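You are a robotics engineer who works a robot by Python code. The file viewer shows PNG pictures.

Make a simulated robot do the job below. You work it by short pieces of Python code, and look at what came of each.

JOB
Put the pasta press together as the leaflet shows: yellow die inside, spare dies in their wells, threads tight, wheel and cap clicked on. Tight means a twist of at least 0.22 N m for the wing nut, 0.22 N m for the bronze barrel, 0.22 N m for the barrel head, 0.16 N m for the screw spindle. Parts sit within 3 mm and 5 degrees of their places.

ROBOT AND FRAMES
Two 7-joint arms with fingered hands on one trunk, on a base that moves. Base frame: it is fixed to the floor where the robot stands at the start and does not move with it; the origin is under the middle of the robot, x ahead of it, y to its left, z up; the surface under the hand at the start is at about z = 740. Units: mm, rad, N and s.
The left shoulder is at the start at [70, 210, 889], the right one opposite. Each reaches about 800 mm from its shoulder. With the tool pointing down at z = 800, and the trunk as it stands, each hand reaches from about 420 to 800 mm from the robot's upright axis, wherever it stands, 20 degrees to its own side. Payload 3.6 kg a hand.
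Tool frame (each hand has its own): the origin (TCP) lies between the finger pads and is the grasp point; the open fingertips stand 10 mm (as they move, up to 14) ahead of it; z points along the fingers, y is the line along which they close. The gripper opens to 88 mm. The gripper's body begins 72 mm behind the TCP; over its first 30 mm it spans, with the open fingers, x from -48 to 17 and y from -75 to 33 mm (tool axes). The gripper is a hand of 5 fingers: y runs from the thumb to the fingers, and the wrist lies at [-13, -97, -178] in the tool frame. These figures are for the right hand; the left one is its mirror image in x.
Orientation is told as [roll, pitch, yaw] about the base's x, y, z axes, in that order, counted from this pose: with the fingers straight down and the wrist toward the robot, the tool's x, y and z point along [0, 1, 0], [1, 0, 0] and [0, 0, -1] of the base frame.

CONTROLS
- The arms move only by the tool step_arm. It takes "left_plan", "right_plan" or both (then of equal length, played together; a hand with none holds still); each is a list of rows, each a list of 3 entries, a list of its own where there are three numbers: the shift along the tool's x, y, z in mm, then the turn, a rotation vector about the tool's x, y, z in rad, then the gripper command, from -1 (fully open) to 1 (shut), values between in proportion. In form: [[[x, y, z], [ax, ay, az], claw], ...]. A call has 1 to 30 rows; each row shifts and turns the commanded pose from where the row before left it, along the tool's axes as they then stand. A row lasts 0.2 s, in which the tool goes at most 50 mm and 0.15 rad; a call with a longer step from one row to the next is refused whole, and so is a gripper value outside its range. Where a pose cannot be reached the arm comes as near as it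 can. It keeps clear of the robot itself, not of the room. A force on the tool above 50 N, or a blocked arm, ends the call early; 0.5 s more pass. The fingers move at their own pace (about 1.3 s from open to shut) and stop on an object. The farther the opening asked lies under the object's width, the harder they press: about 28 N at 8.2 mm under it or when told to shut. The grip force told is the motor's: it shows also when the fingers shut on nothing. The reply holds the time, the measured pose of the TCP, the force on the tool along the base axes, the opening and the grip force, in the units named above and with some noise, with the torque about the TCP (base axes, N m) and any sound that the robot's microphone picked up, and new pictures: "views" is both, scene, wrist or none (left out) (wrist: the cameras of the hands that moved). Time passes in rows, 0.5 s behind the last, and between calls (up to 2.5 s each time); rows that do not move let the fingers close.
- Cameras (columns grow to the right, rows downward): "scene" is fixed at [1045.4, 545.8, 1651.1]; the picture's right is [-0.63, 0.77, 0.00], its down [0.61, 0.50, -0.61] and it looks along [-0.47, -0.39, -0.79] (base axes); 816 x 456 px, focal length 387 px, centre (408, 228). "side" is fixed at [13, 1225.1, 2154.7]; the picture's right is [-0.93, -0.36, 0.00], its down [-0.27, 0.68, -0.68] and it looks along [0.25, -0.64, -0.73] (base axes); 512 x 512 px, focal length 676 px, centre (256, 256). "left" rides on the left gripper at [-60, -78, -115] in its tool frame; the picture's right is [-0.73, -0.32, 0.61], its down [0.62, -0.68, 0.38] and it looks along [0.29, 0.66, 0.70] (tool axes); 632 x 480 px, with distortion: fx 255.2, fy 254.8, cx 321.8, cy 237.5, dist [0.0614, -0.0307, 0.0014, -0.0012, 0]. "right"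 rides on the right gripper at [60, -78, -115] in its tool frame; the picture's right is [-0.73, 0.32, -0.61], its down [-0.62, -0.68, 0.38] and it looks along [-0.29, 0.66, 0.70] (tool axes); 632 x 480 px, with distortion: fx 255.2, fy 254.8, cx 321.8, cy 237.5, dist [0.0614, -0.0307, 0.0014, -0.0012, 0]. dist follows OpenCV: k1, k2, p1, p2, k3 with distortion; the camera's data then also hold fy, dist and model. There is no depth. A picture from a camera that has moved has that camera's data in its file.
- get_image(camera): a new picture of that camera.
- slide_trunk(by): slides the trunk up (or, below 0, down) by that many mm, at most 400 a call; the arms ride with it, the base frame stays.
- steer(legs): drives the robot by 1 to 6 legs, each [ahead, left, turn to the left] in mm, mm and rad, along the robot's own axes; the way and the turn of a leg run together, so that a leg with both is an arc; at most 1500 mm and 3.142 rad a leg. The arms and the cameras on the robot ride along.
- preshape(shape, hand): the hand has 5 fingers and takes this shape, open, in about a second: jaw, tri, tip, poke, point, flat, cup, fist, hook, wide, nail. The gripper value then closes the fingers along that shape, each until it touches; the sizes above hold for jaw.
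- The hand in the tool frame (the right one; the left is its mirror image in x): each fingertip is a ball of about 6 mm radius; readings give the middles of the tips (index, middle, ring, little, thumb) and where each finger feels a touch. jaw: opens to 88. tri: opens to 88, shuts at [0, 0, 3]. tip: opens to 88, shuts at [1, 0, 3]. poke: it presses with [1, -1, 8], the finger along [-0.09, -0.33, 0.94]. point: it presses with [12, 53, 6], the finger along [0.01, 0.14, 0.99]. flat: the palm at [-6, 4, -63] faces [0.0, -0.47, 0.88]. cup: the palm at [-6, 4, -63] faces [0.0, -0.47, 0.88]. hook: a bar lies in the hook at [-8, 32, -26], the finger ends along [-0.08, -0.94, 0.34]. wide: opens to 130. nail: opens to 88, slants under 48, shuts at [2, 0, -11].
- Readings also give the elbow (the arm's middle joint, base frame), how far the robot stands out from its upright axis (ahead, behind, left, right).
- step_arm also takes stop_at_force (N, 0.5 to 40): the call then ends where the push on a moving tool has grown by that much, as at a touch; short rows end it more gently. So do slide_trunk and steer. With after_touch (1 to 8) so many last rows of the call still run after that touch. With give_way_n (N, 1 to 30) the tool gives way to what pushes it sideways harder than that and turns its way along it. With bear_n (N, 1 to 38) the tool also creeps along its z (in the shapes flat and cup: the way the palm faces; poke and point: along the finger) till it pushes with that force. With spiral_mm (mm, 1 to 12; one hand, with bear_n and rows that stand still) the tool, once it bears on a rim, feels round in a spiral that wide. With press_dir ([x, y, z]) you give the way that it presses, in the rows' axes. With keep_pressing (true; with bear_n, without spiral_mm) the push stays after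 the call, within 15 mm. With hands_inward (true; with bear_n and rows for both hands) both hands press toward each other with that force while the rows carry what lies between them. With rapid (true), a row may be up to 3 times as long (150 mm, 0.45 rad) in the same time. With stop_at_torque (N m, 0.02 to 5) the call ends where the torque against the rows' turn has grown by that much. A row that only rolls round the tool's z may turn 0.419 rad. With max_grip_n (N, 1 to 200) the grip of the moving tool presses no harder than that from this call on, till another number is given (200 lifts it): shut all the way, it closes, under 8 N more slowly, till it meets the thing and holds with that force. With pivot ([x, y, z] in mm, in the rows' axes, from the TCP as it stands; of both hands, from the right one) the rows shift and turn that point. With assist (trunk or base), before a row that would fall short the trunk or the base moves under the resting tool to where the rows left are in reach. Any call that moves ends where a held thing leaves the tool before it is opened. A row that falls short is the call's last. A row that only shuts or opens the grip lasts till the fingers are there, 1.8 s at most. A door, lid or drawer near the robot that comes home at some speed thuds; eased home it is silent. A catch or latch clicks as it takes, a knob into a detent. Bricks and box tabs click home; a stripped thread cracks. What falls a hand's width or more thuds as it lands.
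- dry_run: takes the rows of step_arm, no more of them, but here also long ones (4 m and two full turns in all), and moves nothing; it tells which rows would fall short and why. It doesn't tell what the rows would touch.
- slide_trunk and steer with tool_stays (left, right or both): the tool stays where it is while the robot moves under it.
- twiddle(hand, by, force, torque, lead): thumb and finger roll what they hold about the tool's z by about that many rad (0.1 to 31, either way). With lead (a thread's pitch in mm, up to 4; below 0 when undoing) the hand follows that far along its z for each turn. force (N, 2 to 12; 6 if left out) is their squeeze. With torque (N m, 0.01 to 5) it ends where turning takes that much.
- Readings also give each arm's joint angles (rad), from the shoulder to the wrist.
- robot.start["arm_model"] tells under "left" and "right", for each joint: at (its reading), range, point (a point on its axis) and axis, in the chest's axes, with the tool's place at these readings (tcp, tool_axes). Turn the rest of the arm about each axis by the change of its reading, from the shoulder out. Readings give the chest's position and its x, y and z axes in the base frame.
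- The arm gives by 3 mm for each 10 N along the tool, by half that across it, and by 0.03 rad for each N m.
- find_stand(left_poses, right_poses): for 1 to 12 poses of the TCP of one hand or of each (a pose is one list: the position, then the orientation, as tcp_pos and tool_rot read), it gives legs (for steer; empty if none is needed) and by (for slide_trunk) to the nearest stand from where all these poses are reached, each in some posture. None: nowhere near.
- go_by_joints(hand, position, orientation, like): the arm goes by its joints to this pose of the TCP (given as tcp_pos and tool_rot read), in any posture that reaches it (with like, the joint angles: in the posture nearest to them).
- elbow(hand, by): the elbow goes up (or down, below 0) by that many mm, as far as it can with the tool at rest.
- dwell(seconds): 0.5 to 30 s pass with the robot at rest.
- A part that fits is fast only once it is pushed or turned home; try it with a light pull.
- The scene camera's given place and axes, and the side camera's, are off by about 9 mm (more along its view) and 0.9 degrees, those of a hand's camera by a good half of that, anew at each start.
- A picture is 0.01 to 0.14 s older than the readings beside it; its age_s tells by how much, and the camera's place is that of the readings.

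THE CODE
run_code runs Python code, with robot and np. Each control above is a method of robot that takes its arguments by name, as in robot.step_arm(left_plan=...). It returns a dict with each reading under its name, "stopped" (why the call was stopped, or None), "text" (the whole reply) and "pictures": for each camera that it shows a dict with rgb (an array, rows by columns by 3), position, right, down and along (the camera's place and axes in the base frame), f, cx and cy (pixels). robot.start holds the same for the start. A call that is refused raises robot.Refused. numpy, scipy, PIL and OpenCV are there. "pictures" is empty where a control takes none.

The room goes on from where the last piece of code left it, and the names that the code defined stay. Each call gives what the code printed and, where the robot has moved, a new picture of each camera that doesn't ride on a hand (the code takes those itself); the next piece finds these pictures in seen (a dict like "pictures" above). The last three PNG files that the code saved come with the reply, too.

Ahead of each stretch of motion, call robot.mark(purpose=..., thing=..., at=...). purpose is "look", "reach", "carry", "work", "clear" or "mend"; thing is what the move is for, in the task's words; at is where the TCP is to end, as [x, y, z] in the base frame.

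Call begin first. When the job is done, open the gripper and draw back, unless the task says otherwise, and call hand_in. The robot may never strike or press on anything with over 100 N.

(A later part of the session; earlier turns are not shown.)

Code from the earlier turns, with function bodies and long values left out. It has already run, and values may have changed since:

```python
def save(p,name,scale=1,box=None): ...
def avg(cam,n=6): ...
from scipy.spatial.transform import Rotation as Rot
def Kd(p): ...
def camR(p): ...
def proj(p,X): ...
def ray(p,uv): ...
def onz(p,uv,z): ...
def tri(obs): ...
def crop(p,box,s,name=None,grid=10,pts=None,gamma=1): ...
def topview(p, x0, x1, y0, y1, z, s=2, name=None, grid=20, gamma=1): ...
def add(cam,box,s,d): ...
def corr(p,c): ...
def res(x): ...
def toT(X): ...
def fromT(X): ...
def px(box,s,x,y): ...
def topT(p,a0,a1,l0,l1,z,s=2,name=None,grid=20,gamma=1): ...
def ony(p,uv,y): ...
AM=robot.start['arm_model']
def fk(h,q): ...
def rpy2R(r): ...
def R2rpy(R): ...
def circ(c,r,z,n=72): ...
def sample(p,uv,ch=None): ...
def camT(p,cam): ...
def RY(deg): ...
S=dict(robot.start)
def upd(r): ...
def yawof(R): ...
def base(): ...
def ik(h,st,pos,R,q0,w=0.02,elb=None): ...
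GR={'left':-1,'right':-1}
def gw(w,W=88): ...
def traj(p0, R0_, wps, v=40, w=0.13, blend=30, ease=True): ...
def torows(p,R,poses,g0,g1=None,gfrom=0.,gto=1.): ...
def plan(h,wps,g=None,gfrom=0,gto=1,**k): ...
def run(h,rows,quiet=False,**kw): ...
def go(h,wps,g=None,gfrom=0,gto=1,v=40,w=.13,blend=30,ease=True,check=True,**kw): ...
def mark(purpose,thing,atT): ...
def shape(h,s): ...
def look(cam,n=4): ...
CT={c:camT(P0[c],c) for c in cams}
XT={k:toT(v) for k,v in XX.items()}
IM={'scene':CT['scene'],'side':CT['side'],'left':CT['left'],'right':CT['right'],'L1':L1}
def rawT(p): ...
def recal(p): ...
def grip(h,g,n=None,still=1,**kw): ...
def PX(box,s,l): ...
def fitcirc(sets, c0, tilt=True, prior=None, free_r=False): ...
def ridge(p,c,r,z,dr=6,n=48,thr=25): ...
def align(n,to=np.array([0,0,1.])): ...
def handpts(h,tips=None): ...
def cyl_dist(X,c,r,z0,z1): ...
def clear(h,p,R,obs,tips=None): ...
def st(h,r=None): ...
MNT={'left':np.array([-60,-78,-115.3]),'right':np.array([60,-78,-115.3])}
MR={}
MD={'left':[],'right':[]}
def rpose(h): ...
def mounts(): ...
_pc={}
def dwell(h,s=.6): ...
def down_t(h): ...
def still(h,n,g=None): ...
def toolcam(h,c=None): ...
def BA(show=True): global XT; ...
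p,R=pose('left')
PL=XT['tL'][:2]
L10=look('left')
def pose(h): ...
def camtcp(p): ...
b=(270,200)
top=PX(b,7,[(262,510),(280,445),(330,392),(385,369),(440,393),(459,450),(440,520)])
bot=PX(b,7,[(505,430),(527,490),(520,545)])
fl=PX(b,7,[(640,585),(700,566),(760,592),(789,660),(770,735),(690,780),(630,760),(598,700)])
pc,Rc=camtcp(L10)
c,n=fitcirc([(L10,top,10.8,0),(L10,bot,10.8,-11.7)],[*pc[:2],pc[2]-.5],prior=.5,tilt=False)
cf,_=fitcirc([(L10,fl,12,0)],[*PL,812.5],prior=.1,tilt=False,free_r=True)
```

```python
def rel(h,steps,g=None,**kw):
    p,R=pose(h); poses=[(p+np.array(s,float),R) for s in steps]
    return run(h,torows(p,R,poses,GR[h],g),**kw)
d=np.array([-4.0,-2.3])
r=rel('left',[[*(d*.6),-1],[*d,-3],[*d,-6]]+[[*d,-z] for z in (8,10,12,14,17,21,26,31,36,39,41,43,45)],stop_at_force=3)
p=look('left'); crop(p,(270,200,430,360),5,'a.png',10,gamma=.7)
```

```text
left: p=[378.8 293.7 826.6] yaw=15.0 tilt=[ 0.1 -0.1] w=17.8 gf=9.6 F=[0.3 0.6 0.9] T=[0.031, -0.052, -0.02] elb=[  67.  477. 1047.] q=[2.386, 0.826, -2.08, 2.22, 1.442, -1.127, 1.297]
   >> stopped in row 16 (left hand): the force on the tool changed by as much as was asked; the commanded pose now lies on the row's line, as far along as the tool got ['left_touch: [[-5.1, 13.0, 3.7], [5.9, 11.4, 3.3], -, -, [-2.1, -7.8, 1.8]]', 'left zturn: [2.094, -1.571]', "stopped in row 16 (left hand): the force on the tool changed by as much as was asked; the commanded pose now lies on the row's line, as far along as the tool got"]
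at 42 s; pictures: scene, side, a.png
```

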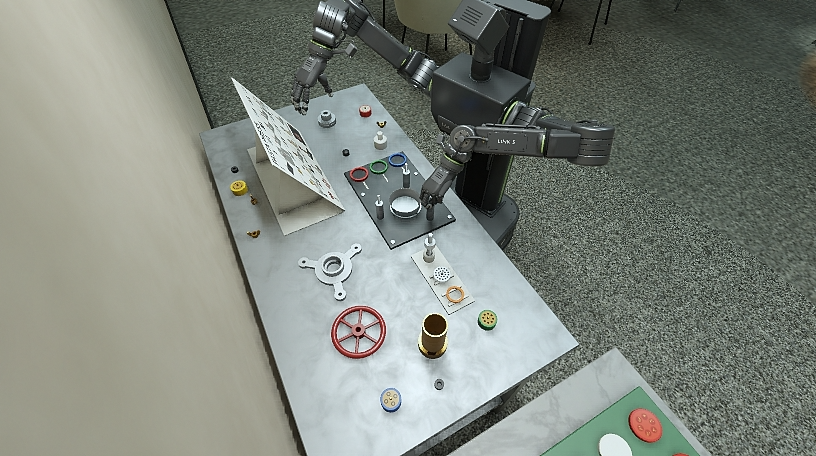

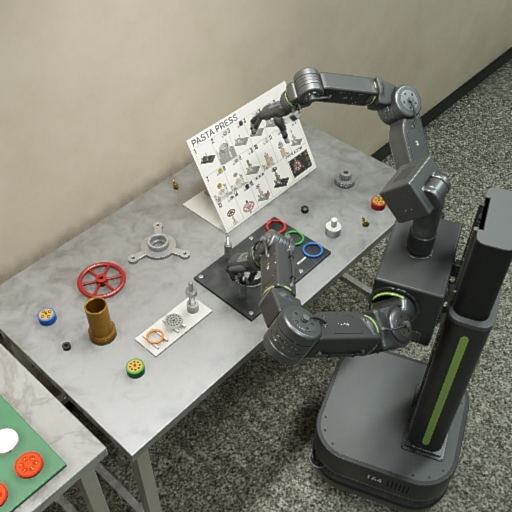

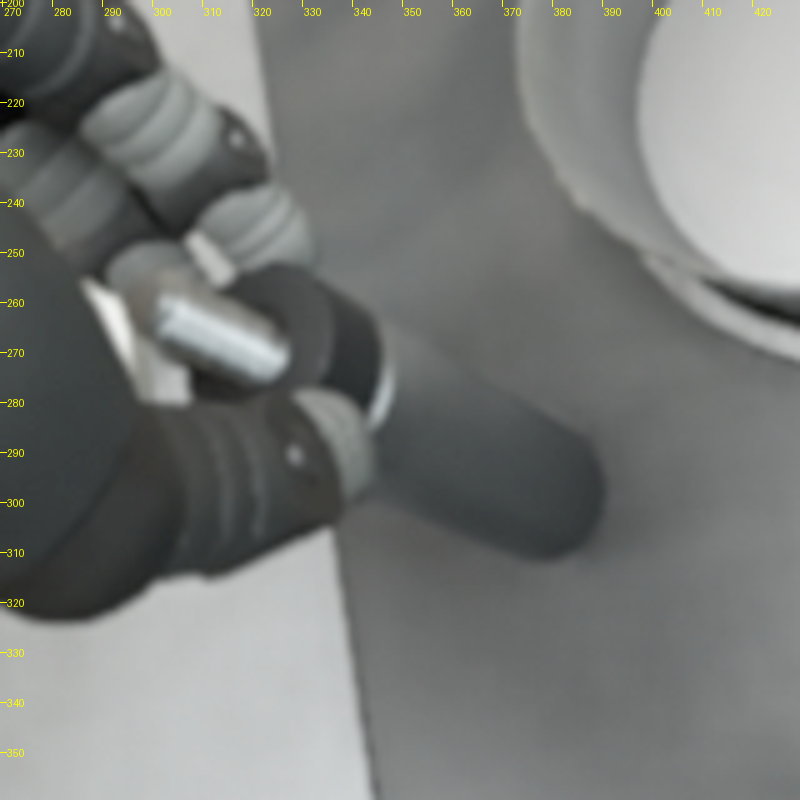

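```python
mark('clear','rubber spacer',[400,330,930])
p,R=pose('left')
rows=still('left',1,gw(38))+torows(p,R,traj(p,R,[(p+[0,0,50],R),([400,330,930],10)],v=35),gw(38),gw(44))
r=run('left',rows)
def yawrange(h,st,pos,yaws=range(-120,121,15)):
    q0=np.array(AM[h]['at']); out=[]
    for y in yaws:
        qq,e,pts,m=ik(h,st,pos,RY(y),q0,w=.02)
        if e<.5 and m.min()>.08: out.append(y)
    return (out[0],out[-1]) if out else None
TG={'sp2':[605,714,750],'F':[511,222,870],'spider':[699,319,760],'press':[426,221,850],'pressH':[426,221,990],'barrel':[570,626,840],'wheel':[713,515,760],'dB':[715,693,755],'gask':[456,545,757],'wellB':[357,34,765]}
for stn in [(40,330,0,889),(40,250,10,889),(80,250,10,930),(80,330,0,950)]:
    print(stn,{k:yawrange('left',stn,v) for k,v in TG.items()})
```

```text
left: p=[400.5 329.  929.1] yaw=9.8 tilt=[-0.2  0.2] w=43.4 gf=0.0 F=[-0.5  0.2  0.6] T=[0.013, -0.006, -0.02] elb=[  56.  472. 1058.] q=[2.457, 0.833, -1.955, 1.908, 1.731, -1.23, 0.846]
   >> None ['left zturn: [1.396, -1.222]']
(40, 330, 0, 889) {'sp2': (-60, 45), 'F': (-105, 15), 'spider': (-75, 30), 'press': (-120, 15), 'pressH': (-90, -15), 'barrel': (-60, 15), 'wheel': (-60, 45), 'dB': (-45, 60), 'gask': (-105, -30), 'wellB': (-105, -90)}
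(40, 250, 10, 889) {'sp2': (-45, 75), 'F': (-90, 15), 'spider': (-60, 30), 'press': (-105, 30), 'pressH': (-75, 0), 'barrel': (-45, 45), 'wheel': (-45, 45), 'dB': (0, 45), 'gask': (-90, 15), 'wellB': (-120, -60)}
(80, 250, 10, 930) {'sp2': (-60, 75), 'F': (-105, 30), 'spider': (-75, 45), 'press': (-120, 45), 'pressH': (-105, 0), 'barrel': (-60, 30), 'wheel': (-60, 60), 'dB': (-30, 75), 'gask': (-90, -15), 'wellB': (-120, -75)}
(80, 330, 0, 950) {'sp2': (-75, 45), 'F': (-120, 15), 'spider': (-90, 30), 'press': (-120, 30), 'pressH': (-105, 0), 'barrel': (-75, 15), 'wheel': (-75, 45), 'dB': (-60, 60), 'gask': (-120, -60), 'wellB': None}
at 45 s; pictures: scene, side
```

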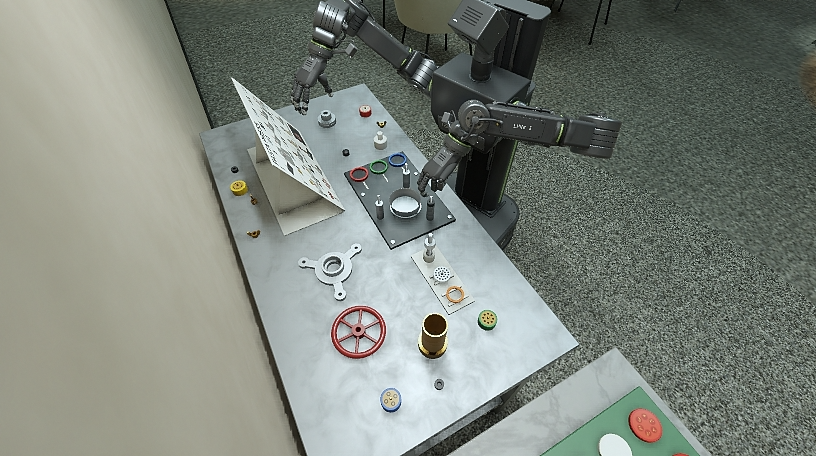

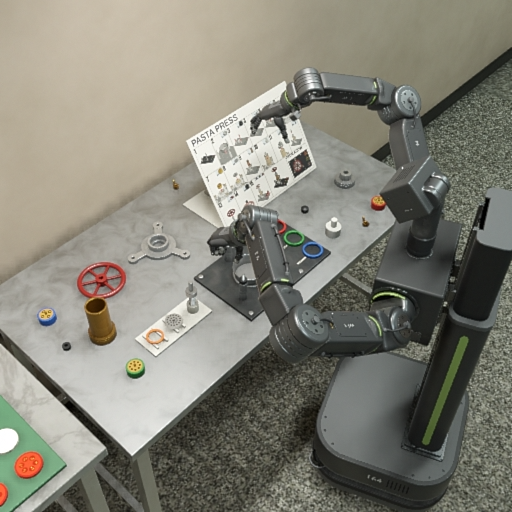

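```python
def leg(s0,s1):
    th=np.radians(s1[2]-s0[2]); d=Rot.from_euler('z',-s0[2],degrees=True).as_matrix()[:2,:2]@(np.array(s1[:2],float)-s0[:2])
    if abs(th)>1e-6:
        V=np.array([[np.sin(th),-(1-np.cos(th))],[1-np.cos(th),np.sin(th)]])/th; d=np.linalg.solve(V,d)
    return [float(d[0]),float(d[1]),float(th)]
def drive(stands,**kw):
    s=base()[:3]; legs=[]
    for t in stands: legs.append(leg(s,t)); s=np.array(t,float)
    r=upd(robot.steer(legs=legs,**kw)); print('base',base().round(1),r['stopped'],[l for l in r['text'].split('\n') if not l.startswith(('t:','left','right','trunk','robot x','stands','chest'))]); return r
S1st=(40,250,10)
c=XT['sp2'][:2]; print(c)
mark('reach','rubber spacer',[*c,750])
r=drive([S1st]); st('left'); st('right')
r=go('left',[([590,690,925],-15),([*c,880],-20),([*c,795],-20)],blend=40)
L11=look('left'); crop(L11,(240,180,480,420),4,'a.png',10,proj(L11,circ(c,10.8,750,24)))
```

```text
[603.07 715.48]
base [ 37.4 253.1  10.3 891.3] None []
left: p=[493.6 498.5 929.3] yaw=-1.3 tilt=[-0.1  0.2] w=43.4 gf=0.1 F=[ 0.1 -0.3 -0.1] T=[-0.054, 0.0, -0.02] elb=[ 179.  705. 1058.] q=[2.459, 0.834, -1.955, 1.909, 1.731, -1.23, 0.846]
right: p=[ 592.6  129.5 1023.5] yaw=10.3 tilt=[-0.2 -0.1] w=87.7 gf=0.1 F=[ 0.2  0.3 -0.2] T=[-0.034, -0.024, 0.01] elb=[ 316. -104. 1091.] q=[2.576, 0.749, -2.0, 1.534, -1.3, 1.408, -2.436]
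left: p=[604.5 714.7 794. ] yaw=-19.8 tilt=[0.2 0.3] w=43.4 gf=0.1 F=[-0.3  0.6  0.7] T=[0.0, 0.0, 0.02] elb=[224. 728. 954.] q=[1.927, 0.916, -1.906, 1.129, 2.021, -1.009, -0.408]
   >> None ['left zturn: [0.524, -1.92]']
at 50 s; pictures: scene, side, a.png
```

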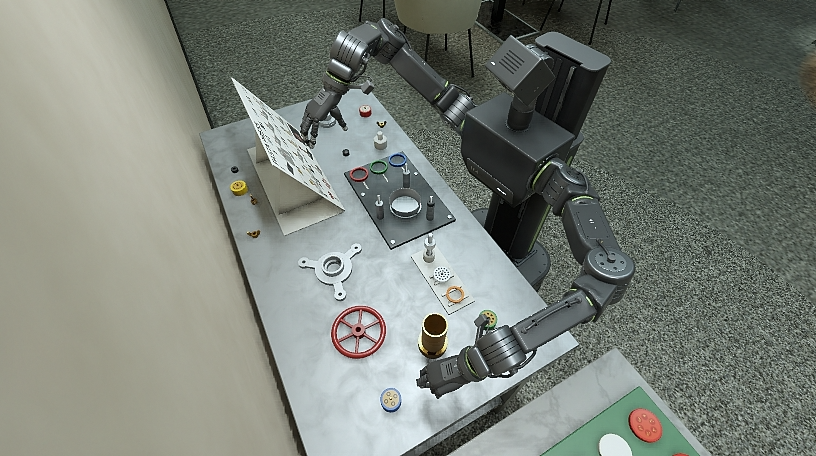

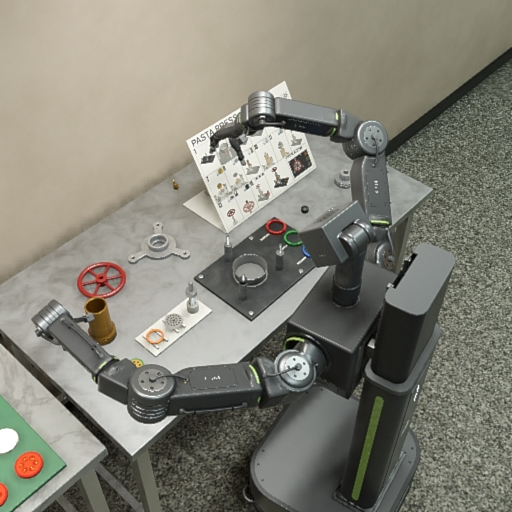

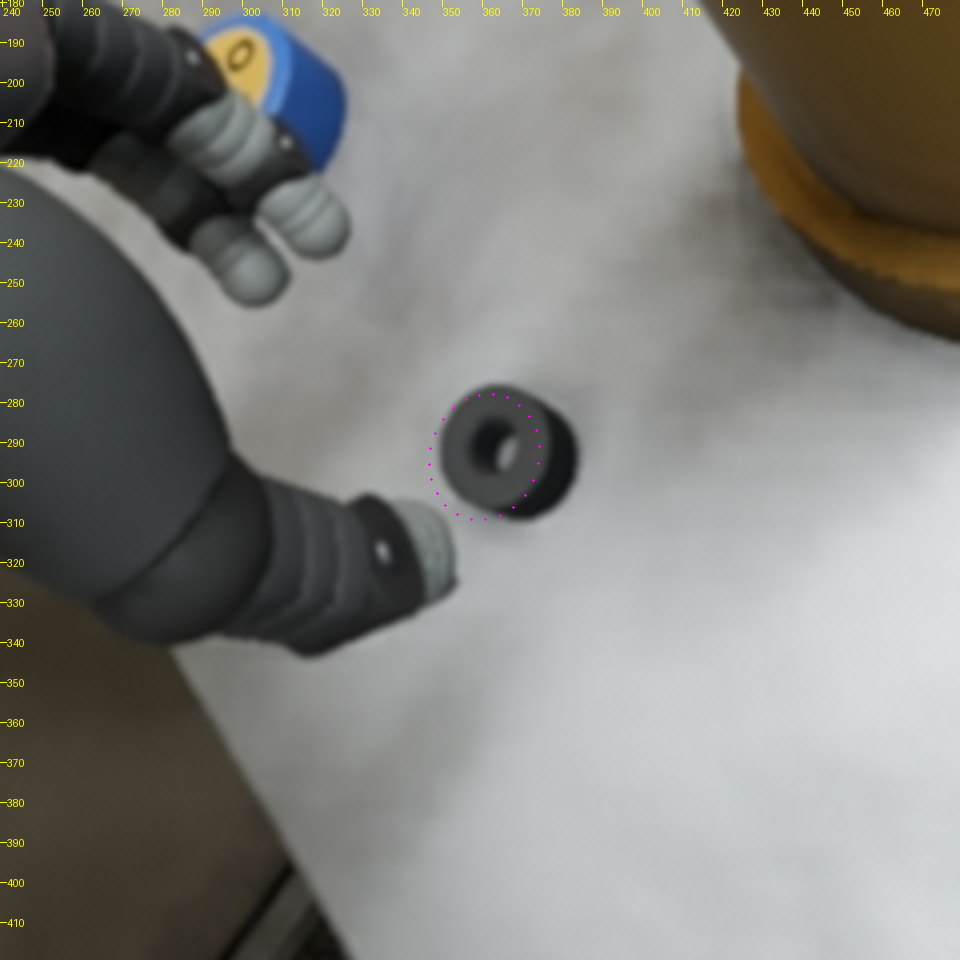

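```python
c=onz(L11,px((240,180),4,494,446),750); print(c)
def yv(yaw): return np.array([np.cos(np.radians(yaw)),np.sin(np.radians(yaw))])
def xv(yaw): return yv(yaw+90)
t=c[:2]-2.5*yv(-20)
r=go('left',[([*t,775],-20),([*t,750],-20)],g=gw(36),v=15,blend=8)
r=grip('left',gw(12),10,still=2)
PF=XT['tF'][:2]
if 15<S['left_gripper_width']<26:
    mark('carry','rubber spacer',[*PF,826])
    t2=PF-3.6*yv(-20)
    r=go('left',[([*t,905],-20),([560,480,910],-20),([*t2,905],-20),([*t2,868],-20)],blend=45)
L12=look('left'); crop(L12,(270,200,430,360),7,'a.png',10,proj(L12,circ(PF,11,812.5,12)),gamma=.7)
```

```text
[602.39 712.89 750.  ]
left: p=[598.6 712.9 752.2] yaw=-20.4 tilt=[-0.1 -0.2] w=36.0 gf=0.2 F=[-0.   0.1 -0.8] T=[-0.02, 0.024, 0.0] elb=[216. 740. 934.] q=[1.848, 0.955, -1.897, 1.189, 2.004, -0.934, -0.414]
   >> None ['left zturn: [0.524, -1.92]']
left: p=[598.5 713.  752.2] yaw=-20.4 tilt=[-0.1 -0.2] w=18.8 gf=9.6 F=[0.3 0.  0.6] T=[0.002, -0.032, 0.01] elb=[216. 740. 934.] q=[1.848, 0.955, -1.897, 1.189, 2.002, -0.934, -0.414]
   >> None ['left_mean force: [0.0, -0.03, 0.11]', 'left_touch: [[-4.9, 11.6, 3.2], [5.1, 11.2, 1.7], -, -, [0.2, -9.0, 1.1]]', 'left zturn: [0.524, -1.92]']
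   tips [[-6.6, 16.4, 2.4], [6.6, 15.5, 1.7], [21.1, -6.3, -51.5], [30.2, -5.7, -56.6], [0.3, -13.9, 2.3]]
left: p=[509.9 223.  867.5] yaw=-19.8 tilt=[-0. -0.] w=18.8 gf=10.0 F=[ 0.5  0.9 -0.4] T=[-0.017, 0.015, -0.01] elb=[ 292.  529. 1092.] q=[2.323, 0.136, -1.885, 1.717, 1.719, -0.955, 1.094]
   >> None ['left_touch: [[-5.5, 11.2, 2.3], [4.9, 10.8, 3.7], -, -, [0.3, -9.0, 2.0]]', 'left zturn: [1.571, -1.047]']
at 58 s; pictures: scene, side, a.png
```

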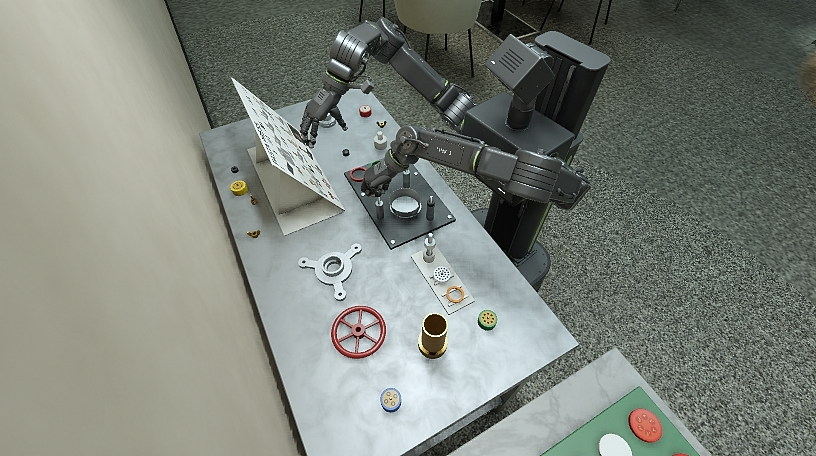

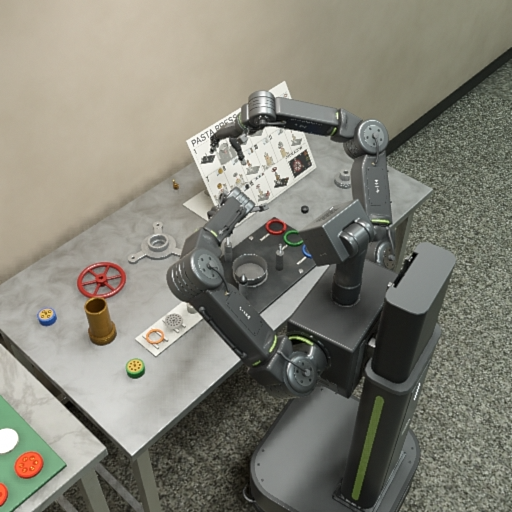

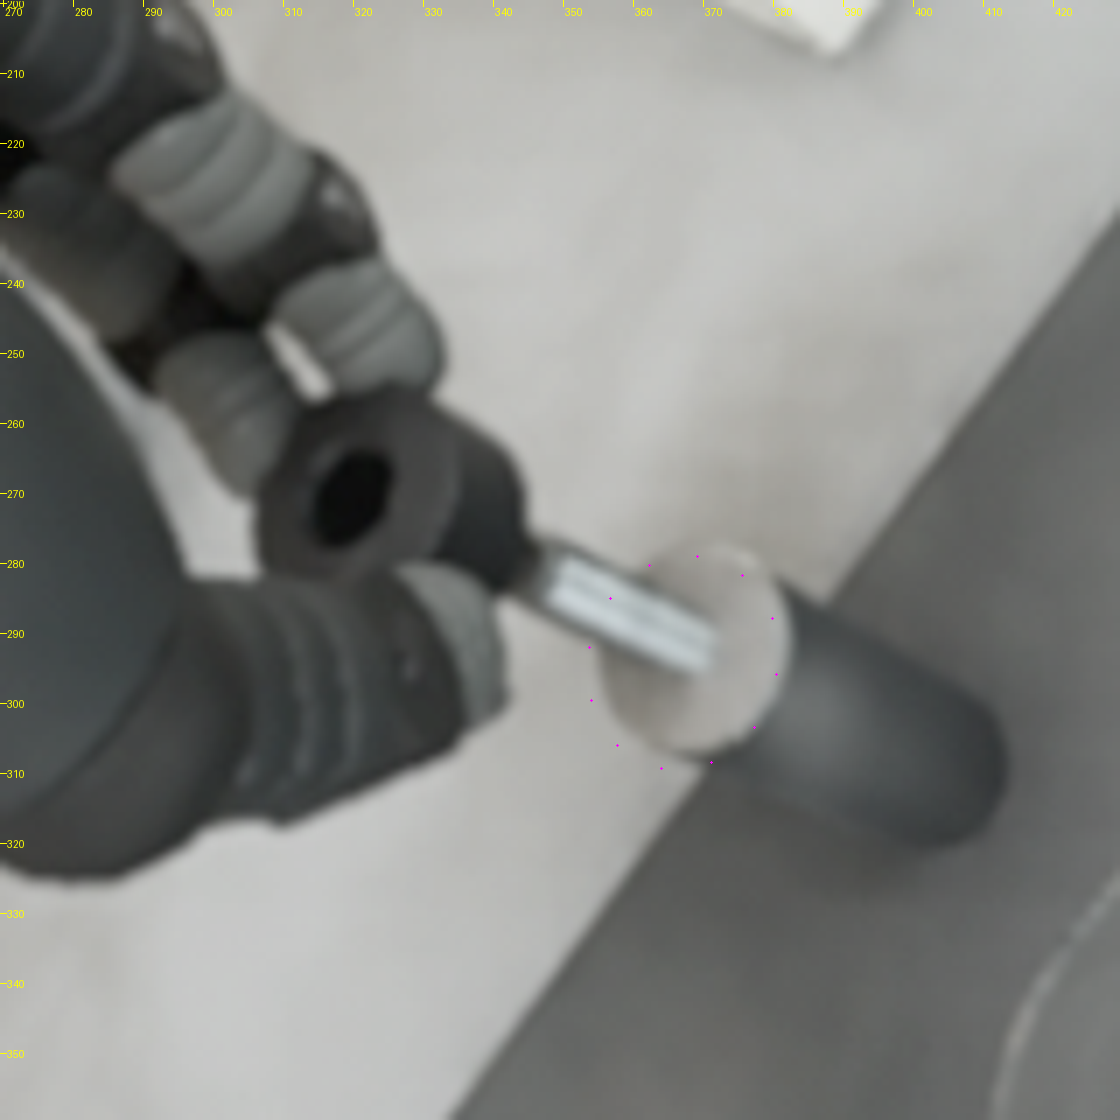

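```python
def onzt(p,uv,zt):
    pc,Rc=camtcp(p); v=ray(p,uv)[0]; n=Rc[:,2]; t=((pc+n*zt-p['position'])@n)/(v@n); X=p['position']+v*t
    return X,(X-pc)@Rc
b=(270,200)
X,Xt=onzt(L12,px(b,7,354,497),1.0); cf=onz(L12,px(b,7,692,650),812.5); print(X,Xt,cf)
X0,Xt0=onzt(L10,px(b,7,356,478),1.0); print('first',X0,Xt0,onz(L10,px(b,7,692,673),812.5))
d=(cf-X)[:2]; print(d)
r=rel('left',[[*(d*.6),-1],[*d,-3],[*d,-6]]+[[*d,-z] for z in (8,10,12,14,17,21,26,31,36,39,41,43,45)],stop_at_force=3)
p=look('left'); crop(p,(270,200,430,360),5,'a.png',10,gamma=.7)
```

```text
[513.47 221.8  866.25] [0.4  3.27 1.  ] [510.78 220.2  812.5 ]
first [387.09 295.47 865.68] [-0.44  4.7   1.  ] [381.68 293.28 812.5 ]
[-2.7 -1.6]
left: p=[506.9 221.1 855.5] yaw=-19.8 tilt=[-0.1 -0. ] w=17.1 gf=10.0 F=[ 1.1 -1.5 -1.1] T=[0.002, 0.022, -0.01] elb=[ 295.  524. 1092.] q=[2.314, 0.133, -1.894, 1.747, 1.686, -0.941, 1.136]
   >> stopped in row 8 (left hand): the force on the tool changed by as much as was asked; the commanded pose now lies on the row's line, as far along as the tool got ['left_touch: [[-5.7, 11.0, 2.4], [6.4, 10.9, 2.3], -, -, [-0.2, -8.2, 1.9]]', 'left zturn: [1.745, -1.047]', "stopped in row 8 (left hand): the force on the tool changed by as much as was asked; the commanded pose now lies on the row's line, as far along as the tool got"]
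at 60 s; pictures: scene, side, a.png
```

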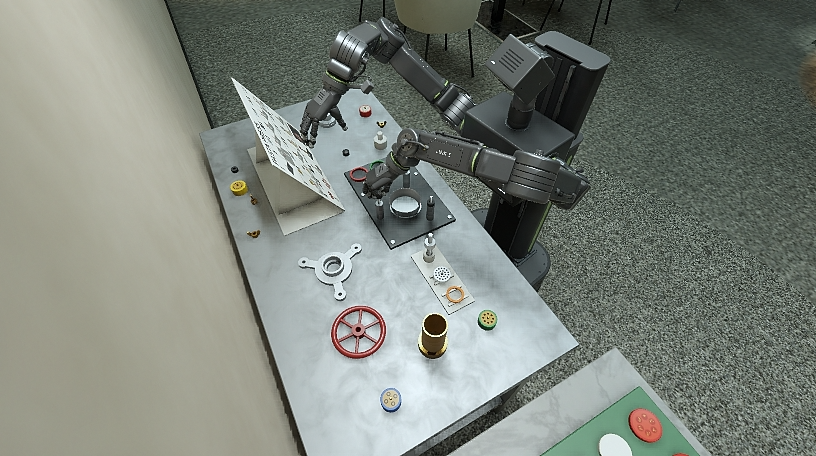

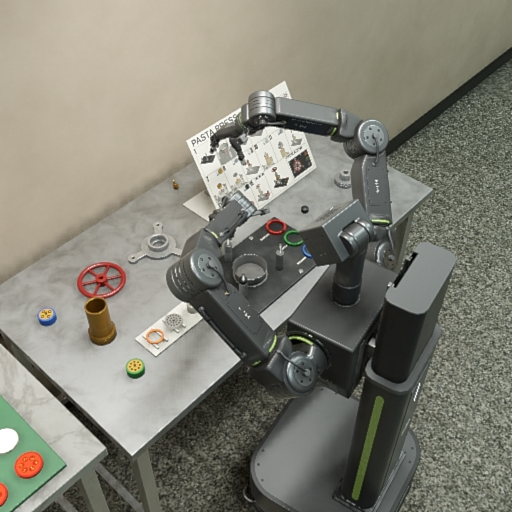

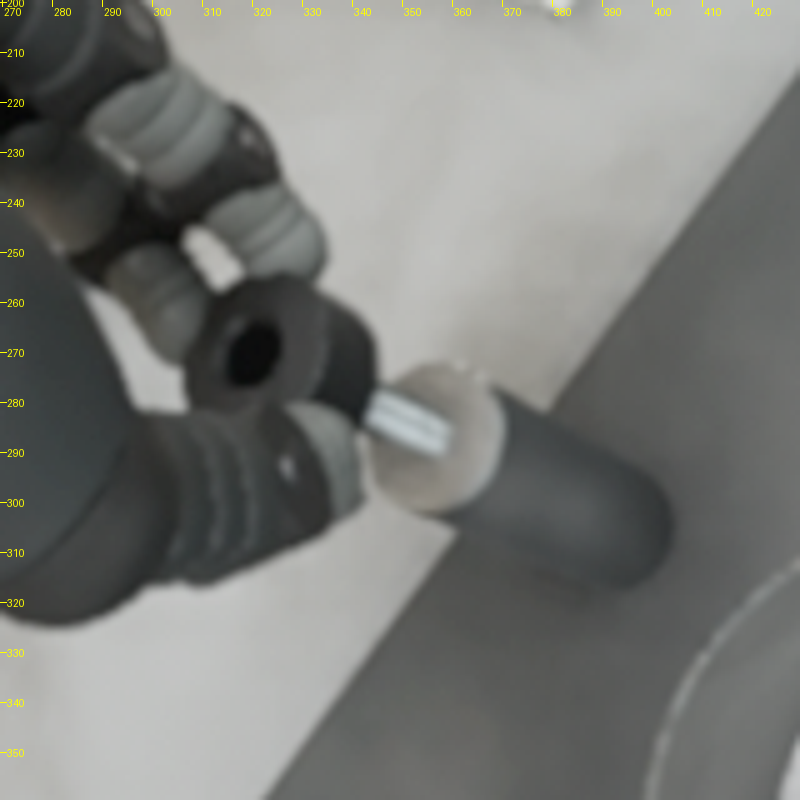

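```python
r=run('left',still('left',3),bear_n=5,spiral_mm=2)
p=look('left'); crop(p,(270,200,430,360),5,'a.png',10,gamma=.7)
```

```text
left: p=[506.4 221.1 824.8] yaw=-19.7 tilt=[ 0. -0.] w=17.0 gf=9.7 F=[ 2.6 -0.9  4.3] T=[-0.015, -0.017, 0.01] elb=[ 306.  531. 1079.] q=[2.25, 0.133, -1.906, 1.794, 1.569, -0.929, 1.223]
   >> None ['left_mean force: [0.98, -1.79, 2.49]', 'left_touch: [[-6.0, 11.7, 3.5], [5.3, 11.2, 3.9], -, -, [-0.2, -9.2, 1.7]]', 'left zturn: [1.745, -1.047]', 'the left tool went since the first touch: [-0.2, -0.1, -0.8]']
at 84 s; pictures: scene, side, a.png
```

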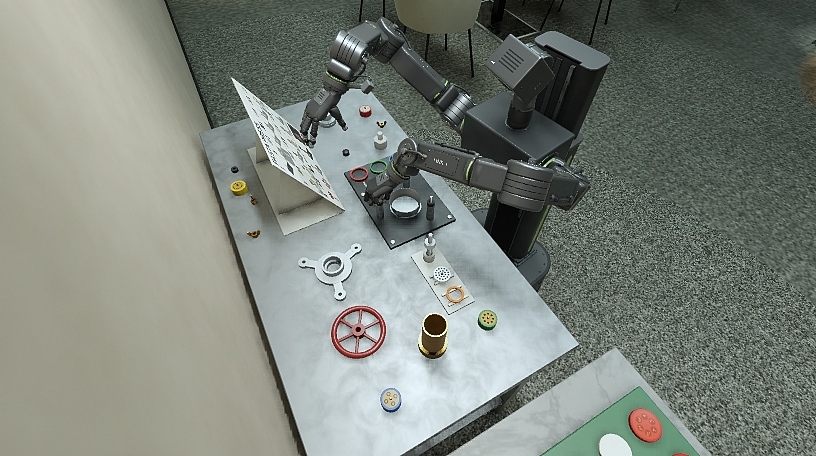

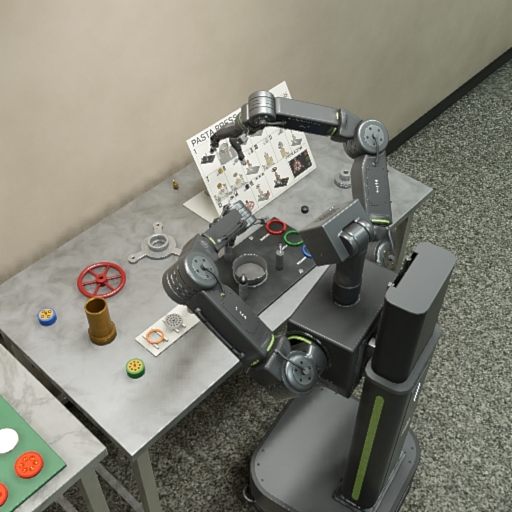

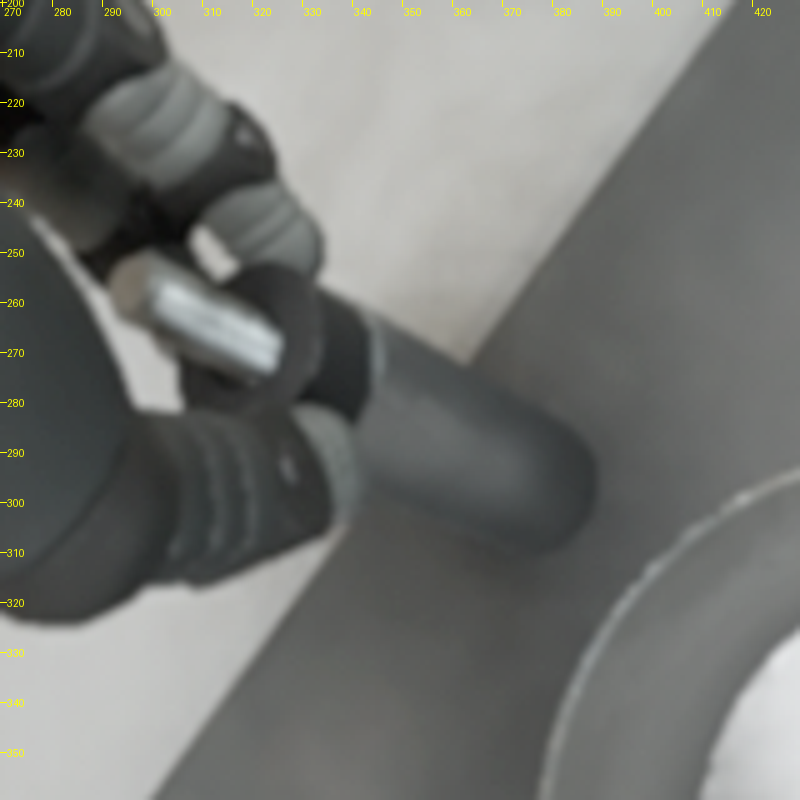

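```python
CMD={}
def cpose(h):
    m=pose(h)
    if h in CMD:
        p,R,t=CMD[h]
        if t!=S['t']:
            if np.linalg.norm(p-m[0])<4.5:
                p=p+.3*(m[0]-p); R=Rot.from_rotvec(.4*Rot.from_matrix(m[1]@R.T).as_rotvec()).as_matrix()@R
            else: p,R=m
            CMD[h]=(p,R,S['t'])
        return p,R
    return m
def endpose(p,R,rows):
    for d,w,g in rows: p=p+R@np.array(d); R=R@Rot.from_rotvec(w).as_matrix()
    return p,R
def run(h,rows,quiet=False,**kw):
    p,R=cpose(h)
    for i in range(0,len(rows),30):
        r=upd(robot.step_arm(**{h+'_plan':rows[i:i+30]},**kw)); GR[h]=rows[i:i+30][-1][2]
        if r['stopped']: break
    if r['stopped'] or any(k in kw for k in('bear_n','give_way_n','assist','pivot')): CMD.pop(h,None)
    else: CMD[h]=(*endpose(p,R,rows),None)
    if not quiet: st(h,r)
    return r
def plan(h,wps,g=None,gfrom=0,gto=1,**k):
    p,R=cpose(h); return torows(p,R,traj(p,R,wps,**k),GR[h],g,gfrom,gto)
def drive(stands,**kw):
    s=base()[:3]; legs=[]
    for t in stands: legs.append(leg(s,t)); s=np.array(t,float)
    CMD.clear()
    r=upd(robot.steer(legs=legs,**kw)); print('base',base().round(1),r['stopped'],[l for l in r['text'].split('\n') if not l.startswith(('t:','left','right','trunk','robot x','stands','chest'))]); return r
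def release(h,w,wps,W=88,w2=None,**k):
    p,R=cpose(h); wps=[(p+np.array([0,0,q]) if np.isscalar(q) else q,y) for q,y in wps]
    rows=still(h,1,gw(w,W))+torows(p,R,traj(p,R,wps,**k),gw(w,W),None if w2 is None else gw(w2,W),.4,1)
    return run(h,rows)
mark('clear','rubber spacer',[480,420,1000])
r=release('left',38,[(55,None),([480,420,1000],0)],w2=60,blend=40)
D3=look('side'); S3=look('scene')
crop(D3,(330,150,470,330),6,'a.png',10,gamma=.7)
crop(IM['side'],(60,380,260,512),5,'b.png',10,gamma=.7)
crop(S3,(160,0,480,160),4,'c.png',10,gamma=.7)
```

```text
left: p=[480.6 420.9 997.8] yaw=-0.2 tilt=[-0.1  0.2] w=57.8 gf=0.1 F=[-1.1 -0.2  0.1] T=[0.002, -0.032, 0.0] elb=[ 185.  641. 1123.] q=[2.608, 0.588, -1.939, 1.766, 1.923, -1.285, 0.929]
   >> None ['left zturn: [1.396, -1.047]']
at 88 s; pictures: scene, side, a.png, b.png, c.png
```

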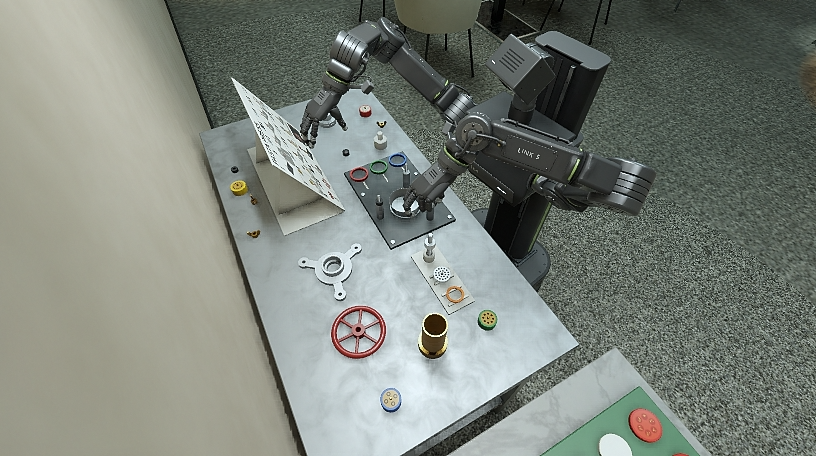

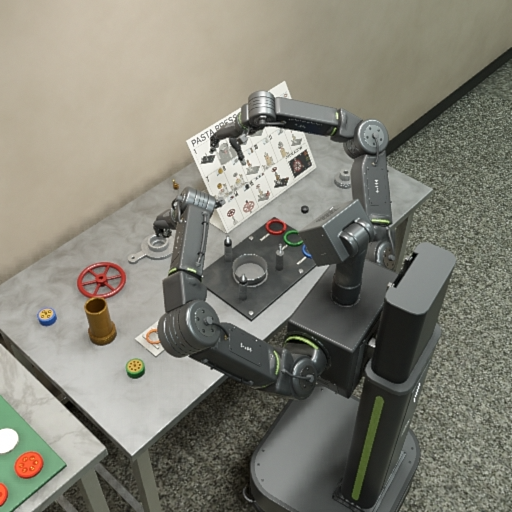

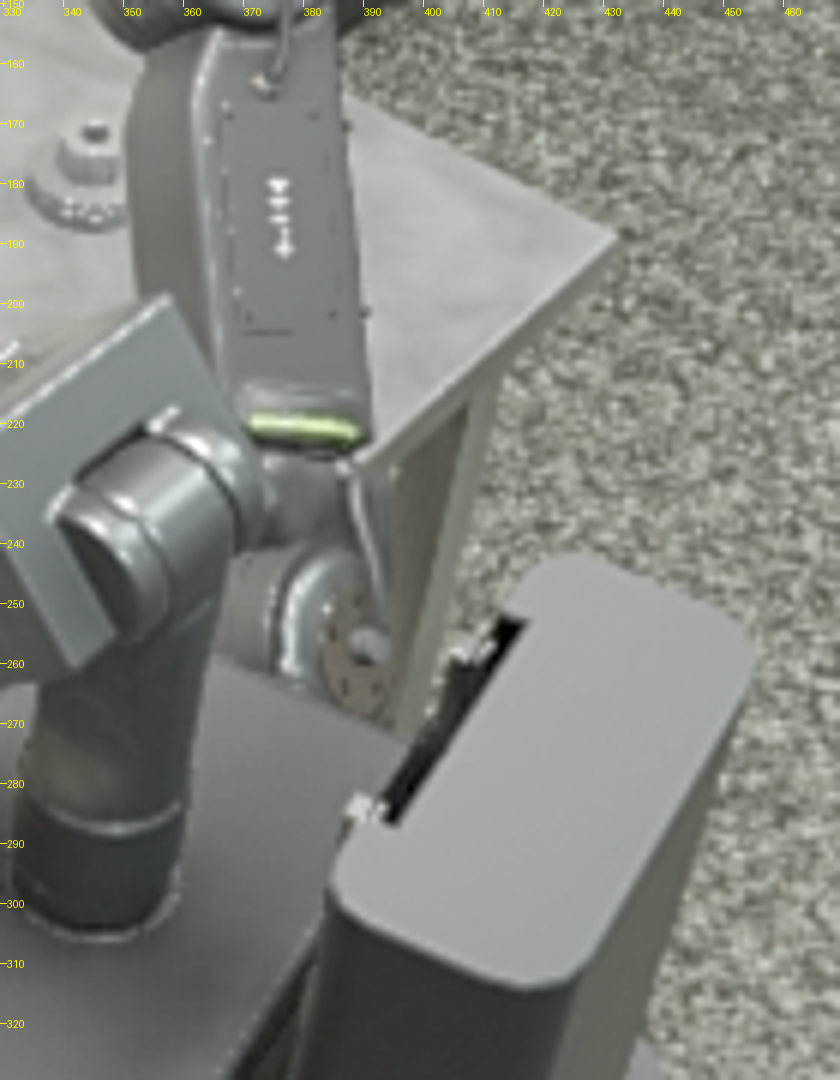

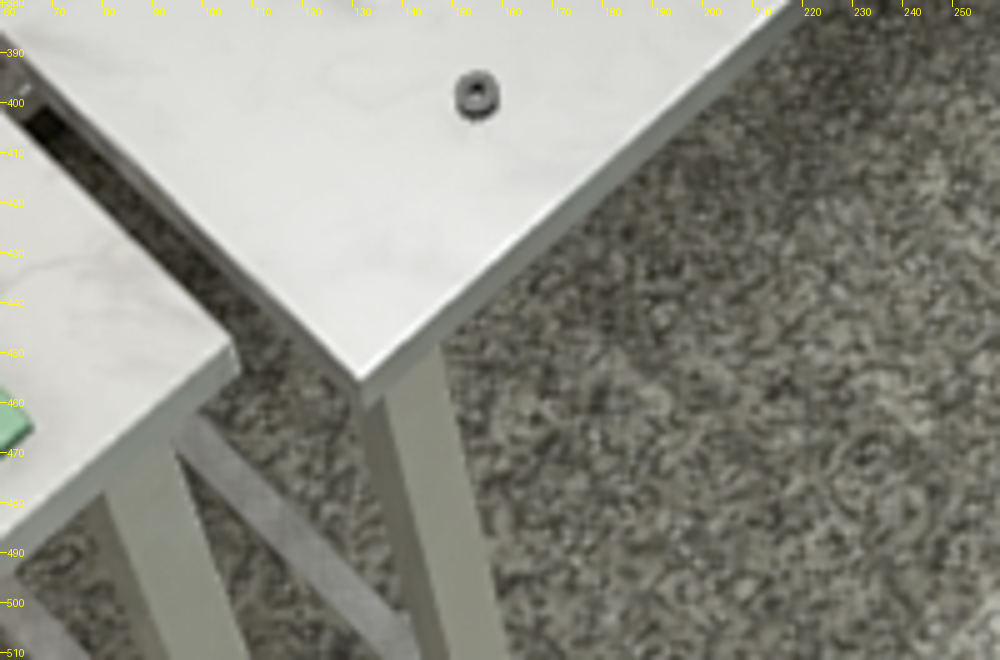

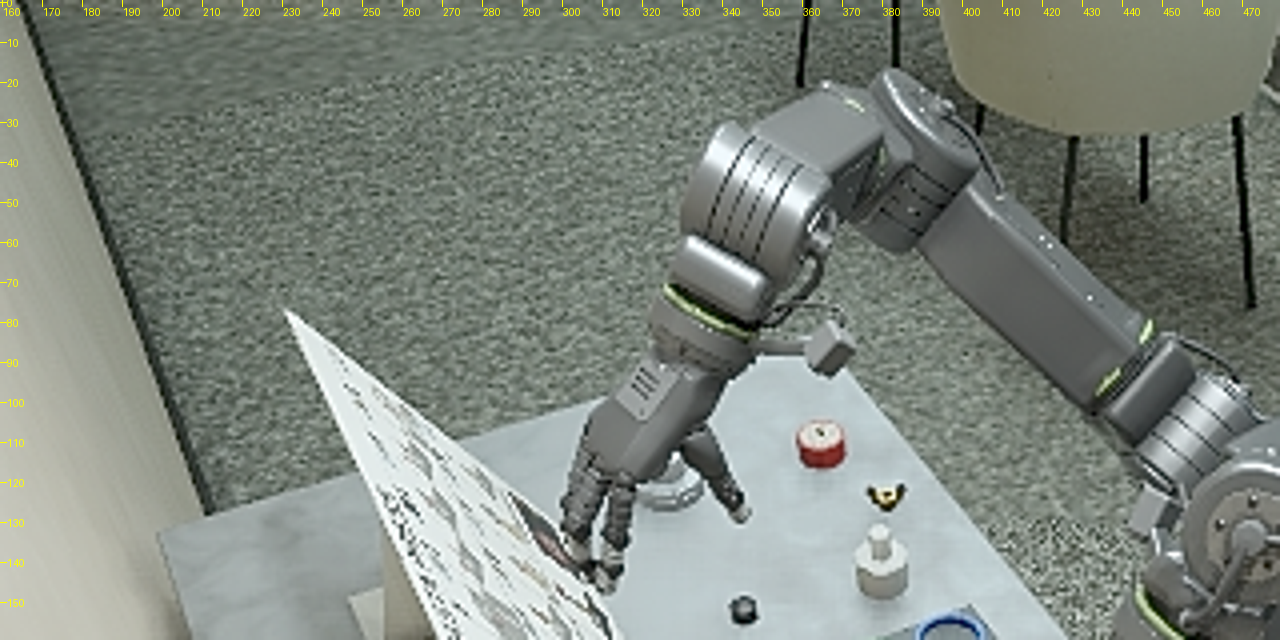

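```python
def seg(a,b,r0,r1,n=8): return [[*(a+(b-a)*s),r0+(r1-r0)*s] for s in np.linspace(0,1,n)]
def body(h,pts,p,R,tips=None):
    H=handpts(h,tips); H[:,:3]=H[:,:3]@R.T+p
    A=np.array(seg(pts[1],pts[3],55,55)+seg(pts[3],pts[5],50,42))
    return H,A
_a,_l=np.meshgrid(np.linspace(0,1,31),np.linspace(-278,145,43))
LEAF=np.stack([593+_a.ravel()*152,_l.ravel(),743+_a.ravel()*259],1)
for l_ in (61,-190):
    LEAF=np.vstack([LEAF]+[np.stack([np.linspace(593+152*(z-743)/259,773-(z-743)*.22,8),np.full(8,l_),np.full(8,z)],1) for z in np.linspace(743,965,24)])
_a,_l=np.meshgrid(np.linspace(595,783,20),np.linspace(-272,146,43)); LEAF=np.vstack([LEAF,np.stack([_a.ravel(),_l.ravel(),np.full(_a.size,743)],1)])
from scipy.spatial import cKDTree
KD=cKDTree(LEAF); WALL=930
def room(h,pts,p,R,tips=None):
    H,A=body(h,pts,p,R,tips); f=lambda B:(KD.query(B[:,:3])[0]-B[:,3]).min(); g=lambda B:(WALL-B[:,0]-B[:,3]).min()
    return np.array([f(H),f(A),g(H),g(A)])
def sim(h,stn,q,wps,p0=None,R0_=None,tips=None,verbose=True,obs=None):
    if p0 is None:
        Rc=Rot.from_euler('z',stn[2],degrees=True).as_matrix(); pl,Rl,_=fk(h,q); p0=Rc@(pl+[3.5,0,0])+[stn[0],stn[1],stn[3]]; R0_=Rc@Rl
    out=[];ob=[]
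    for p,R in traj(p0,R0_,wps,v=40):
        q,e,pts,m=ik(h,stn,p,R,q,w=.05); out.append([e,m.min(),*room(h,pts,p,R,tips)])
        if obs: ob.append(clear(h,p,R,obs,tips))
    out=np.array(out)
    if verbose: print('ikerr %.1f margin %.2f | leaf hand/arm %.0f %.0f | wall hand/arm %.0f %.0f'%(out[:,0].max(),*out[:,1:].min(0)),'elbow',pts[3].round(0),'q',q.round(2),'end',out[-1,1:].round(1))
    if obs: print('   ',{k:min(o[k] for o in ob) for k in obs if min(o[k] for o in ob)<40})
    return q
TRI=lambda h,w=40: np.array([[7,w/2+6,3],[-7.5,w/2+6,3],[-21,-6,-47],[-30,-7,-52],[0,-w/2-6,3]])*([1,1,1] if h=='right' else [-1,1,1])
b=(190,70)
for k,(x,y,z) in dict(sp3=(268,592,750),dY=(287,693,764),wn3=(384,790,748),wn2=(387,981,750),wn1=(1150,323,750)).items():
    XT['_'+k]=onz(IM['scene'],px(b,6,x,y),z); print(k,XT['_'+k].round(1))
qr=np.array(S['right_joint angles'])
for stn in [(350,-715,90,891),(420,-715,90,891),(470,-700,90,891),(420,-715,90,960)]:
    print(stn)
    for tg in ([841,-189],[850,-93],[824,-20]):
        sim('right',stn,qr,[([680,-370,990],90),([845,-370,880],90),([845,-300,820],90),([*tg,810],90),([*tg,750],90)],tips=TRI('right'))
```

```text
sp3 [ 845.6 -188.2  750. ]
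dY [853.4 -91.7 764. ]
wn3 [827.2 -17.7 748. ]
wn2 [857.6 105.4 750. ]
wn1 [ 317.3 -168.7  750. ]
(350, -715, 90, 891)
ikerr 87.6 margin 0.00 | leaf hand/arm 45 71 | wall hand/arm 24 7 elbow [ 861. -578.  910.] q [-1.15  1.7   1.21  1.57 -1.61  0.99 -2.99] end [ 0.  45.2 89.5 28.  14.3]
ikerr 93.5 margin 0.00 | leaf hand/arm 29 59 | wall hand/arm 19 7 elbow [ 826. -491.  923.] q [ 1.82  1.13 -1.85  1.19 -1.57  0.9  -3.  ] end [ 0.  28.9 66.  19.  44.8]
ikerr 93.3 margin 0.00 | leaf hand/arm 23 24 | wall hand/arm 24 7 elbow [ 780. -429.  919.] q [ 1.73  0.89 -1.78  0.9  -1.57  0.86 -3.  ] end [ 0.  28.2 25.4 45.  80.7]
(420, -715, 90, 891)
ikerr 83.9 margin 0.00 | leaf hand/arm 45 72 | wall hand/arm 24 -62 elbow [ 927. -563.  871.] q [ 1.1   1.38 -0.92  1.77 -1.85  1.17 -2.76] end [  0.2  45.2  89.5  28.  -52. ]
ikerr 76.3 margin 0.00 | leaf hand/arm 29 74 | wall hand/arm 19 -62 elbow [ 879. -469.  841.] q [ 1.18  1.01 -0.82  1.3  -1.99  1.27 -2.99] end [ 0.  28.9 85.3 19.  -4.1]
ikerr 85.5 margin 0.00 | leaf hand/arm 24 51 | wall hand/arm 24 -63 elbow [ 833. -413.  917.] q [ 1.69  0.81 -1.7   0.91 -1.57  0.95 -3.  ] end [ 0.  28.2 53.9 45.  42.4]
(470, -700, 90, 891)
ikerr 85.3 margin 0.00 | leaf hand/arm 39 72 | wall hand/arm 24 -113 elbow [ 977. -546.  875.] q [ 1.19  1.38 -1.03  1.94 -1.91  1.2  -2.57] end [   0.2   45.2   89.4   28.  -101.6]
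ikerr 86.7 margin 0.00 | leaf hand/arm 29 74 | wall hand/arm 19 -113 elbow [ 940. -465.  863.] q [ 1.32  1.09 -1.1   1.5  -1.94  1.21 -2.75] end [  0.2  28.9  85.3  19.  -64.5]
ikerr 86.5 margin 0.00 | leaf hand/arm 24 53 | wall hand/arm 24 -113 elbow [ 883. -399.  864.] q [ 1.39  0.81 -1.11  1.13 -2.    1.19 -2.87] end [ 0.1 28.2 66.9 45.  -8.3]
(420, -715, 90, 960)
ikerr 59.8 margin 0.00 | leaf hand/arm 45 72 | wall hand/arm 24 -63 elbow [ 929. -568.  946.] q [ 1.3   1.41 -1.37  1.77 -1.89  0.92 -2.68] end [  0.3  45.2  89.5  28.  -53.6]
ikerr 69.7 margin 0.00 | leaf hand/arm 29 75 | wall hand/arm 19 -63 elbow [ 891. -480.  947.] q [ 1.49  1.11 -1.56  1.3  -1.75  0.88 -2.88] end [  0.1  28.9  85.3  19.  -16.3]
ikerr 69.3 margin 0.00 | leaf hand/arm 23 48 | wall hand/arm 24 -63 elbow [ 831. -410.  957.] q [ 1.57  0.81 -1.71  0.9  -1.57  0.81 -3.  ] end [ 0.  28.2 56.6 45.  43.6]
at 88 s; pictures: none, as the robot has not moved
```

```python
qf=qr.copy(); qf[4]+=np.pi; qf[5]*=-1; qf[6]+=np.pi
print(qf,fk('right',qf)[0],fk('right',qr)[0])
for stn in [(330,-700,90,970),(380,-700,90,970),(430,-700,90,970),(470,-690,90,970)]:
    print(stn)
    for tg in ([843,-189],[851,-93],[826,-20]):
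        sim('right',stn,qf,[([852,tg[1],1060],90),([852,tg[1],860],90),([*tg,810],90),([*tg,750],90)],tips=TRI('right'))
```

```text
[ 2.58  0.75 -2.    1.54  1.84 -1.41  0.71] [ 518.43 -221.17  133.45] [ 518.34 -221.23  133.31]
(330, -700, 90, 970)
ikerr 0.0 margin 0.00 | leaf hand/arm 32 73 | wall hand/arm 17 23 elbow [ 843. -572.  987.] q [ 2.26  1.45 -2.47  1.55  1.6  -0.71  0.08] end [ 0.1 47.2 91.2 26.  32.3]
ikerr 0.1 margin 0.00 | leaf hand/arm 30 54 | wall hand/arm 17 23 elbow [ 804. -470.  988.] q [ 1.77  1.11 -2.08  1.05  1.92 -0.7  -0.17] end [ 0.5 29.9 64.  18.  24.5]
ikerr 35.1 margin 0.01 | leaf hand/arm 30 -21 | wall hand/arm 17 30 elbow [ 731. -387.  963.] q [ 1.58  0.76 -1.93  0.5   2.12 -0.81 -0.39] end [ 0.5 30.2  2.7 43.  49.5]
(380, -700, 90, 970)
ikerr 0.0 margin 0.00 | leaf hand/arm 32 72 | wall hand/arm 17 -18 elbow [ 892. -570.  989.] q [ 2.25  1.44 -2.46  1.71  1.42 -0.73  0.34] end [  0.1  47.2  91.2  26.  -17.1]
ikerr 0.0 margin 0.01 | leaf hand/arm 30 73 | wall hand/arm 17 19 elbow [ 855. -473. 1001.] q [ 1.87  1.11 -2.18  1.25  1.74 -0.65  0.11] end [ 0.4 29.9 81.6 18.  20.4]
ikerr 21.7 margin 0.00 | leaf hand/arm 30 -36 | wall hand/arm 17 19 elbow [ 704. -343.  945.] q [ 1.5   0.47 -1.78  0.03  2.14 -1.   -0.55] end [  0.   30.2 -16.6  43.   35.1]
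(430, -700, 90, 970)
ikerr 0.0 margin 0.00 | leaf hand/arm 32 72 | wall hand/arm 17 -65 elbow [ 939. -558.  995.] q [ 2.21  1.4  -2.42  1.85  1.26 -0.76  0.58] end [  0.1  47.2  91.2  26.  -64.2]
ikerr 0.0 margin 0.01 | leaf hand/arm 30 77 | wall hand/arm 17 -27 elbow [ 900. -468. 1010.] q [ 1.92  1.08 -2.23  1.4   1.57 -0.64  0.38] end [  0.3  29.9  86.2  18.  -25.3]
ikerr 36.3 margin 0.00 | leaf hand/arm 30 -24 | wall hand/arm 17 11 elbow [ 731. -335.  946.] q [ 1.51  0.39 -1.79  0.03  2.08 -1.03 -0.46] end [  0.   30.2 -10.8  43.   29. ]
(470, -690, 90, 970)
ikerr 0.0 margin 0.00 | leaf hand/arm 32 72 | wall hand/arm 17 -104 elbow [ 977. -542. 1000.] q [ 2.21  1.37 -2.42  1.97  1.14 -0.8   0.78] end [   0.1   47.2   91.2   26.  -102.3]
ikerr 0.0 margin 0.02 | leaf hand/arm 30 77 | wall hand/arm 17 -66 elbow [ 939. -458. 1018.] q [ 1.97  1.07 -2.27  1.55  1.41 -0.66  0.6 ] end [  0.3  29.9  86.2  18.  -63.9]
ikerr 0.0 margin 0.02 | leaf hand/arm 30 58 | wall hand/arm 17 -17 elbow [ 887. -394. 1009.] q [ 1.81  0.82 -2.17  1.19  1.62 -0.65  0.44] end [  0.4  30.2  74.7  43.  -12.3]
at 88 s; pictures: none, as the robot has not moved
```

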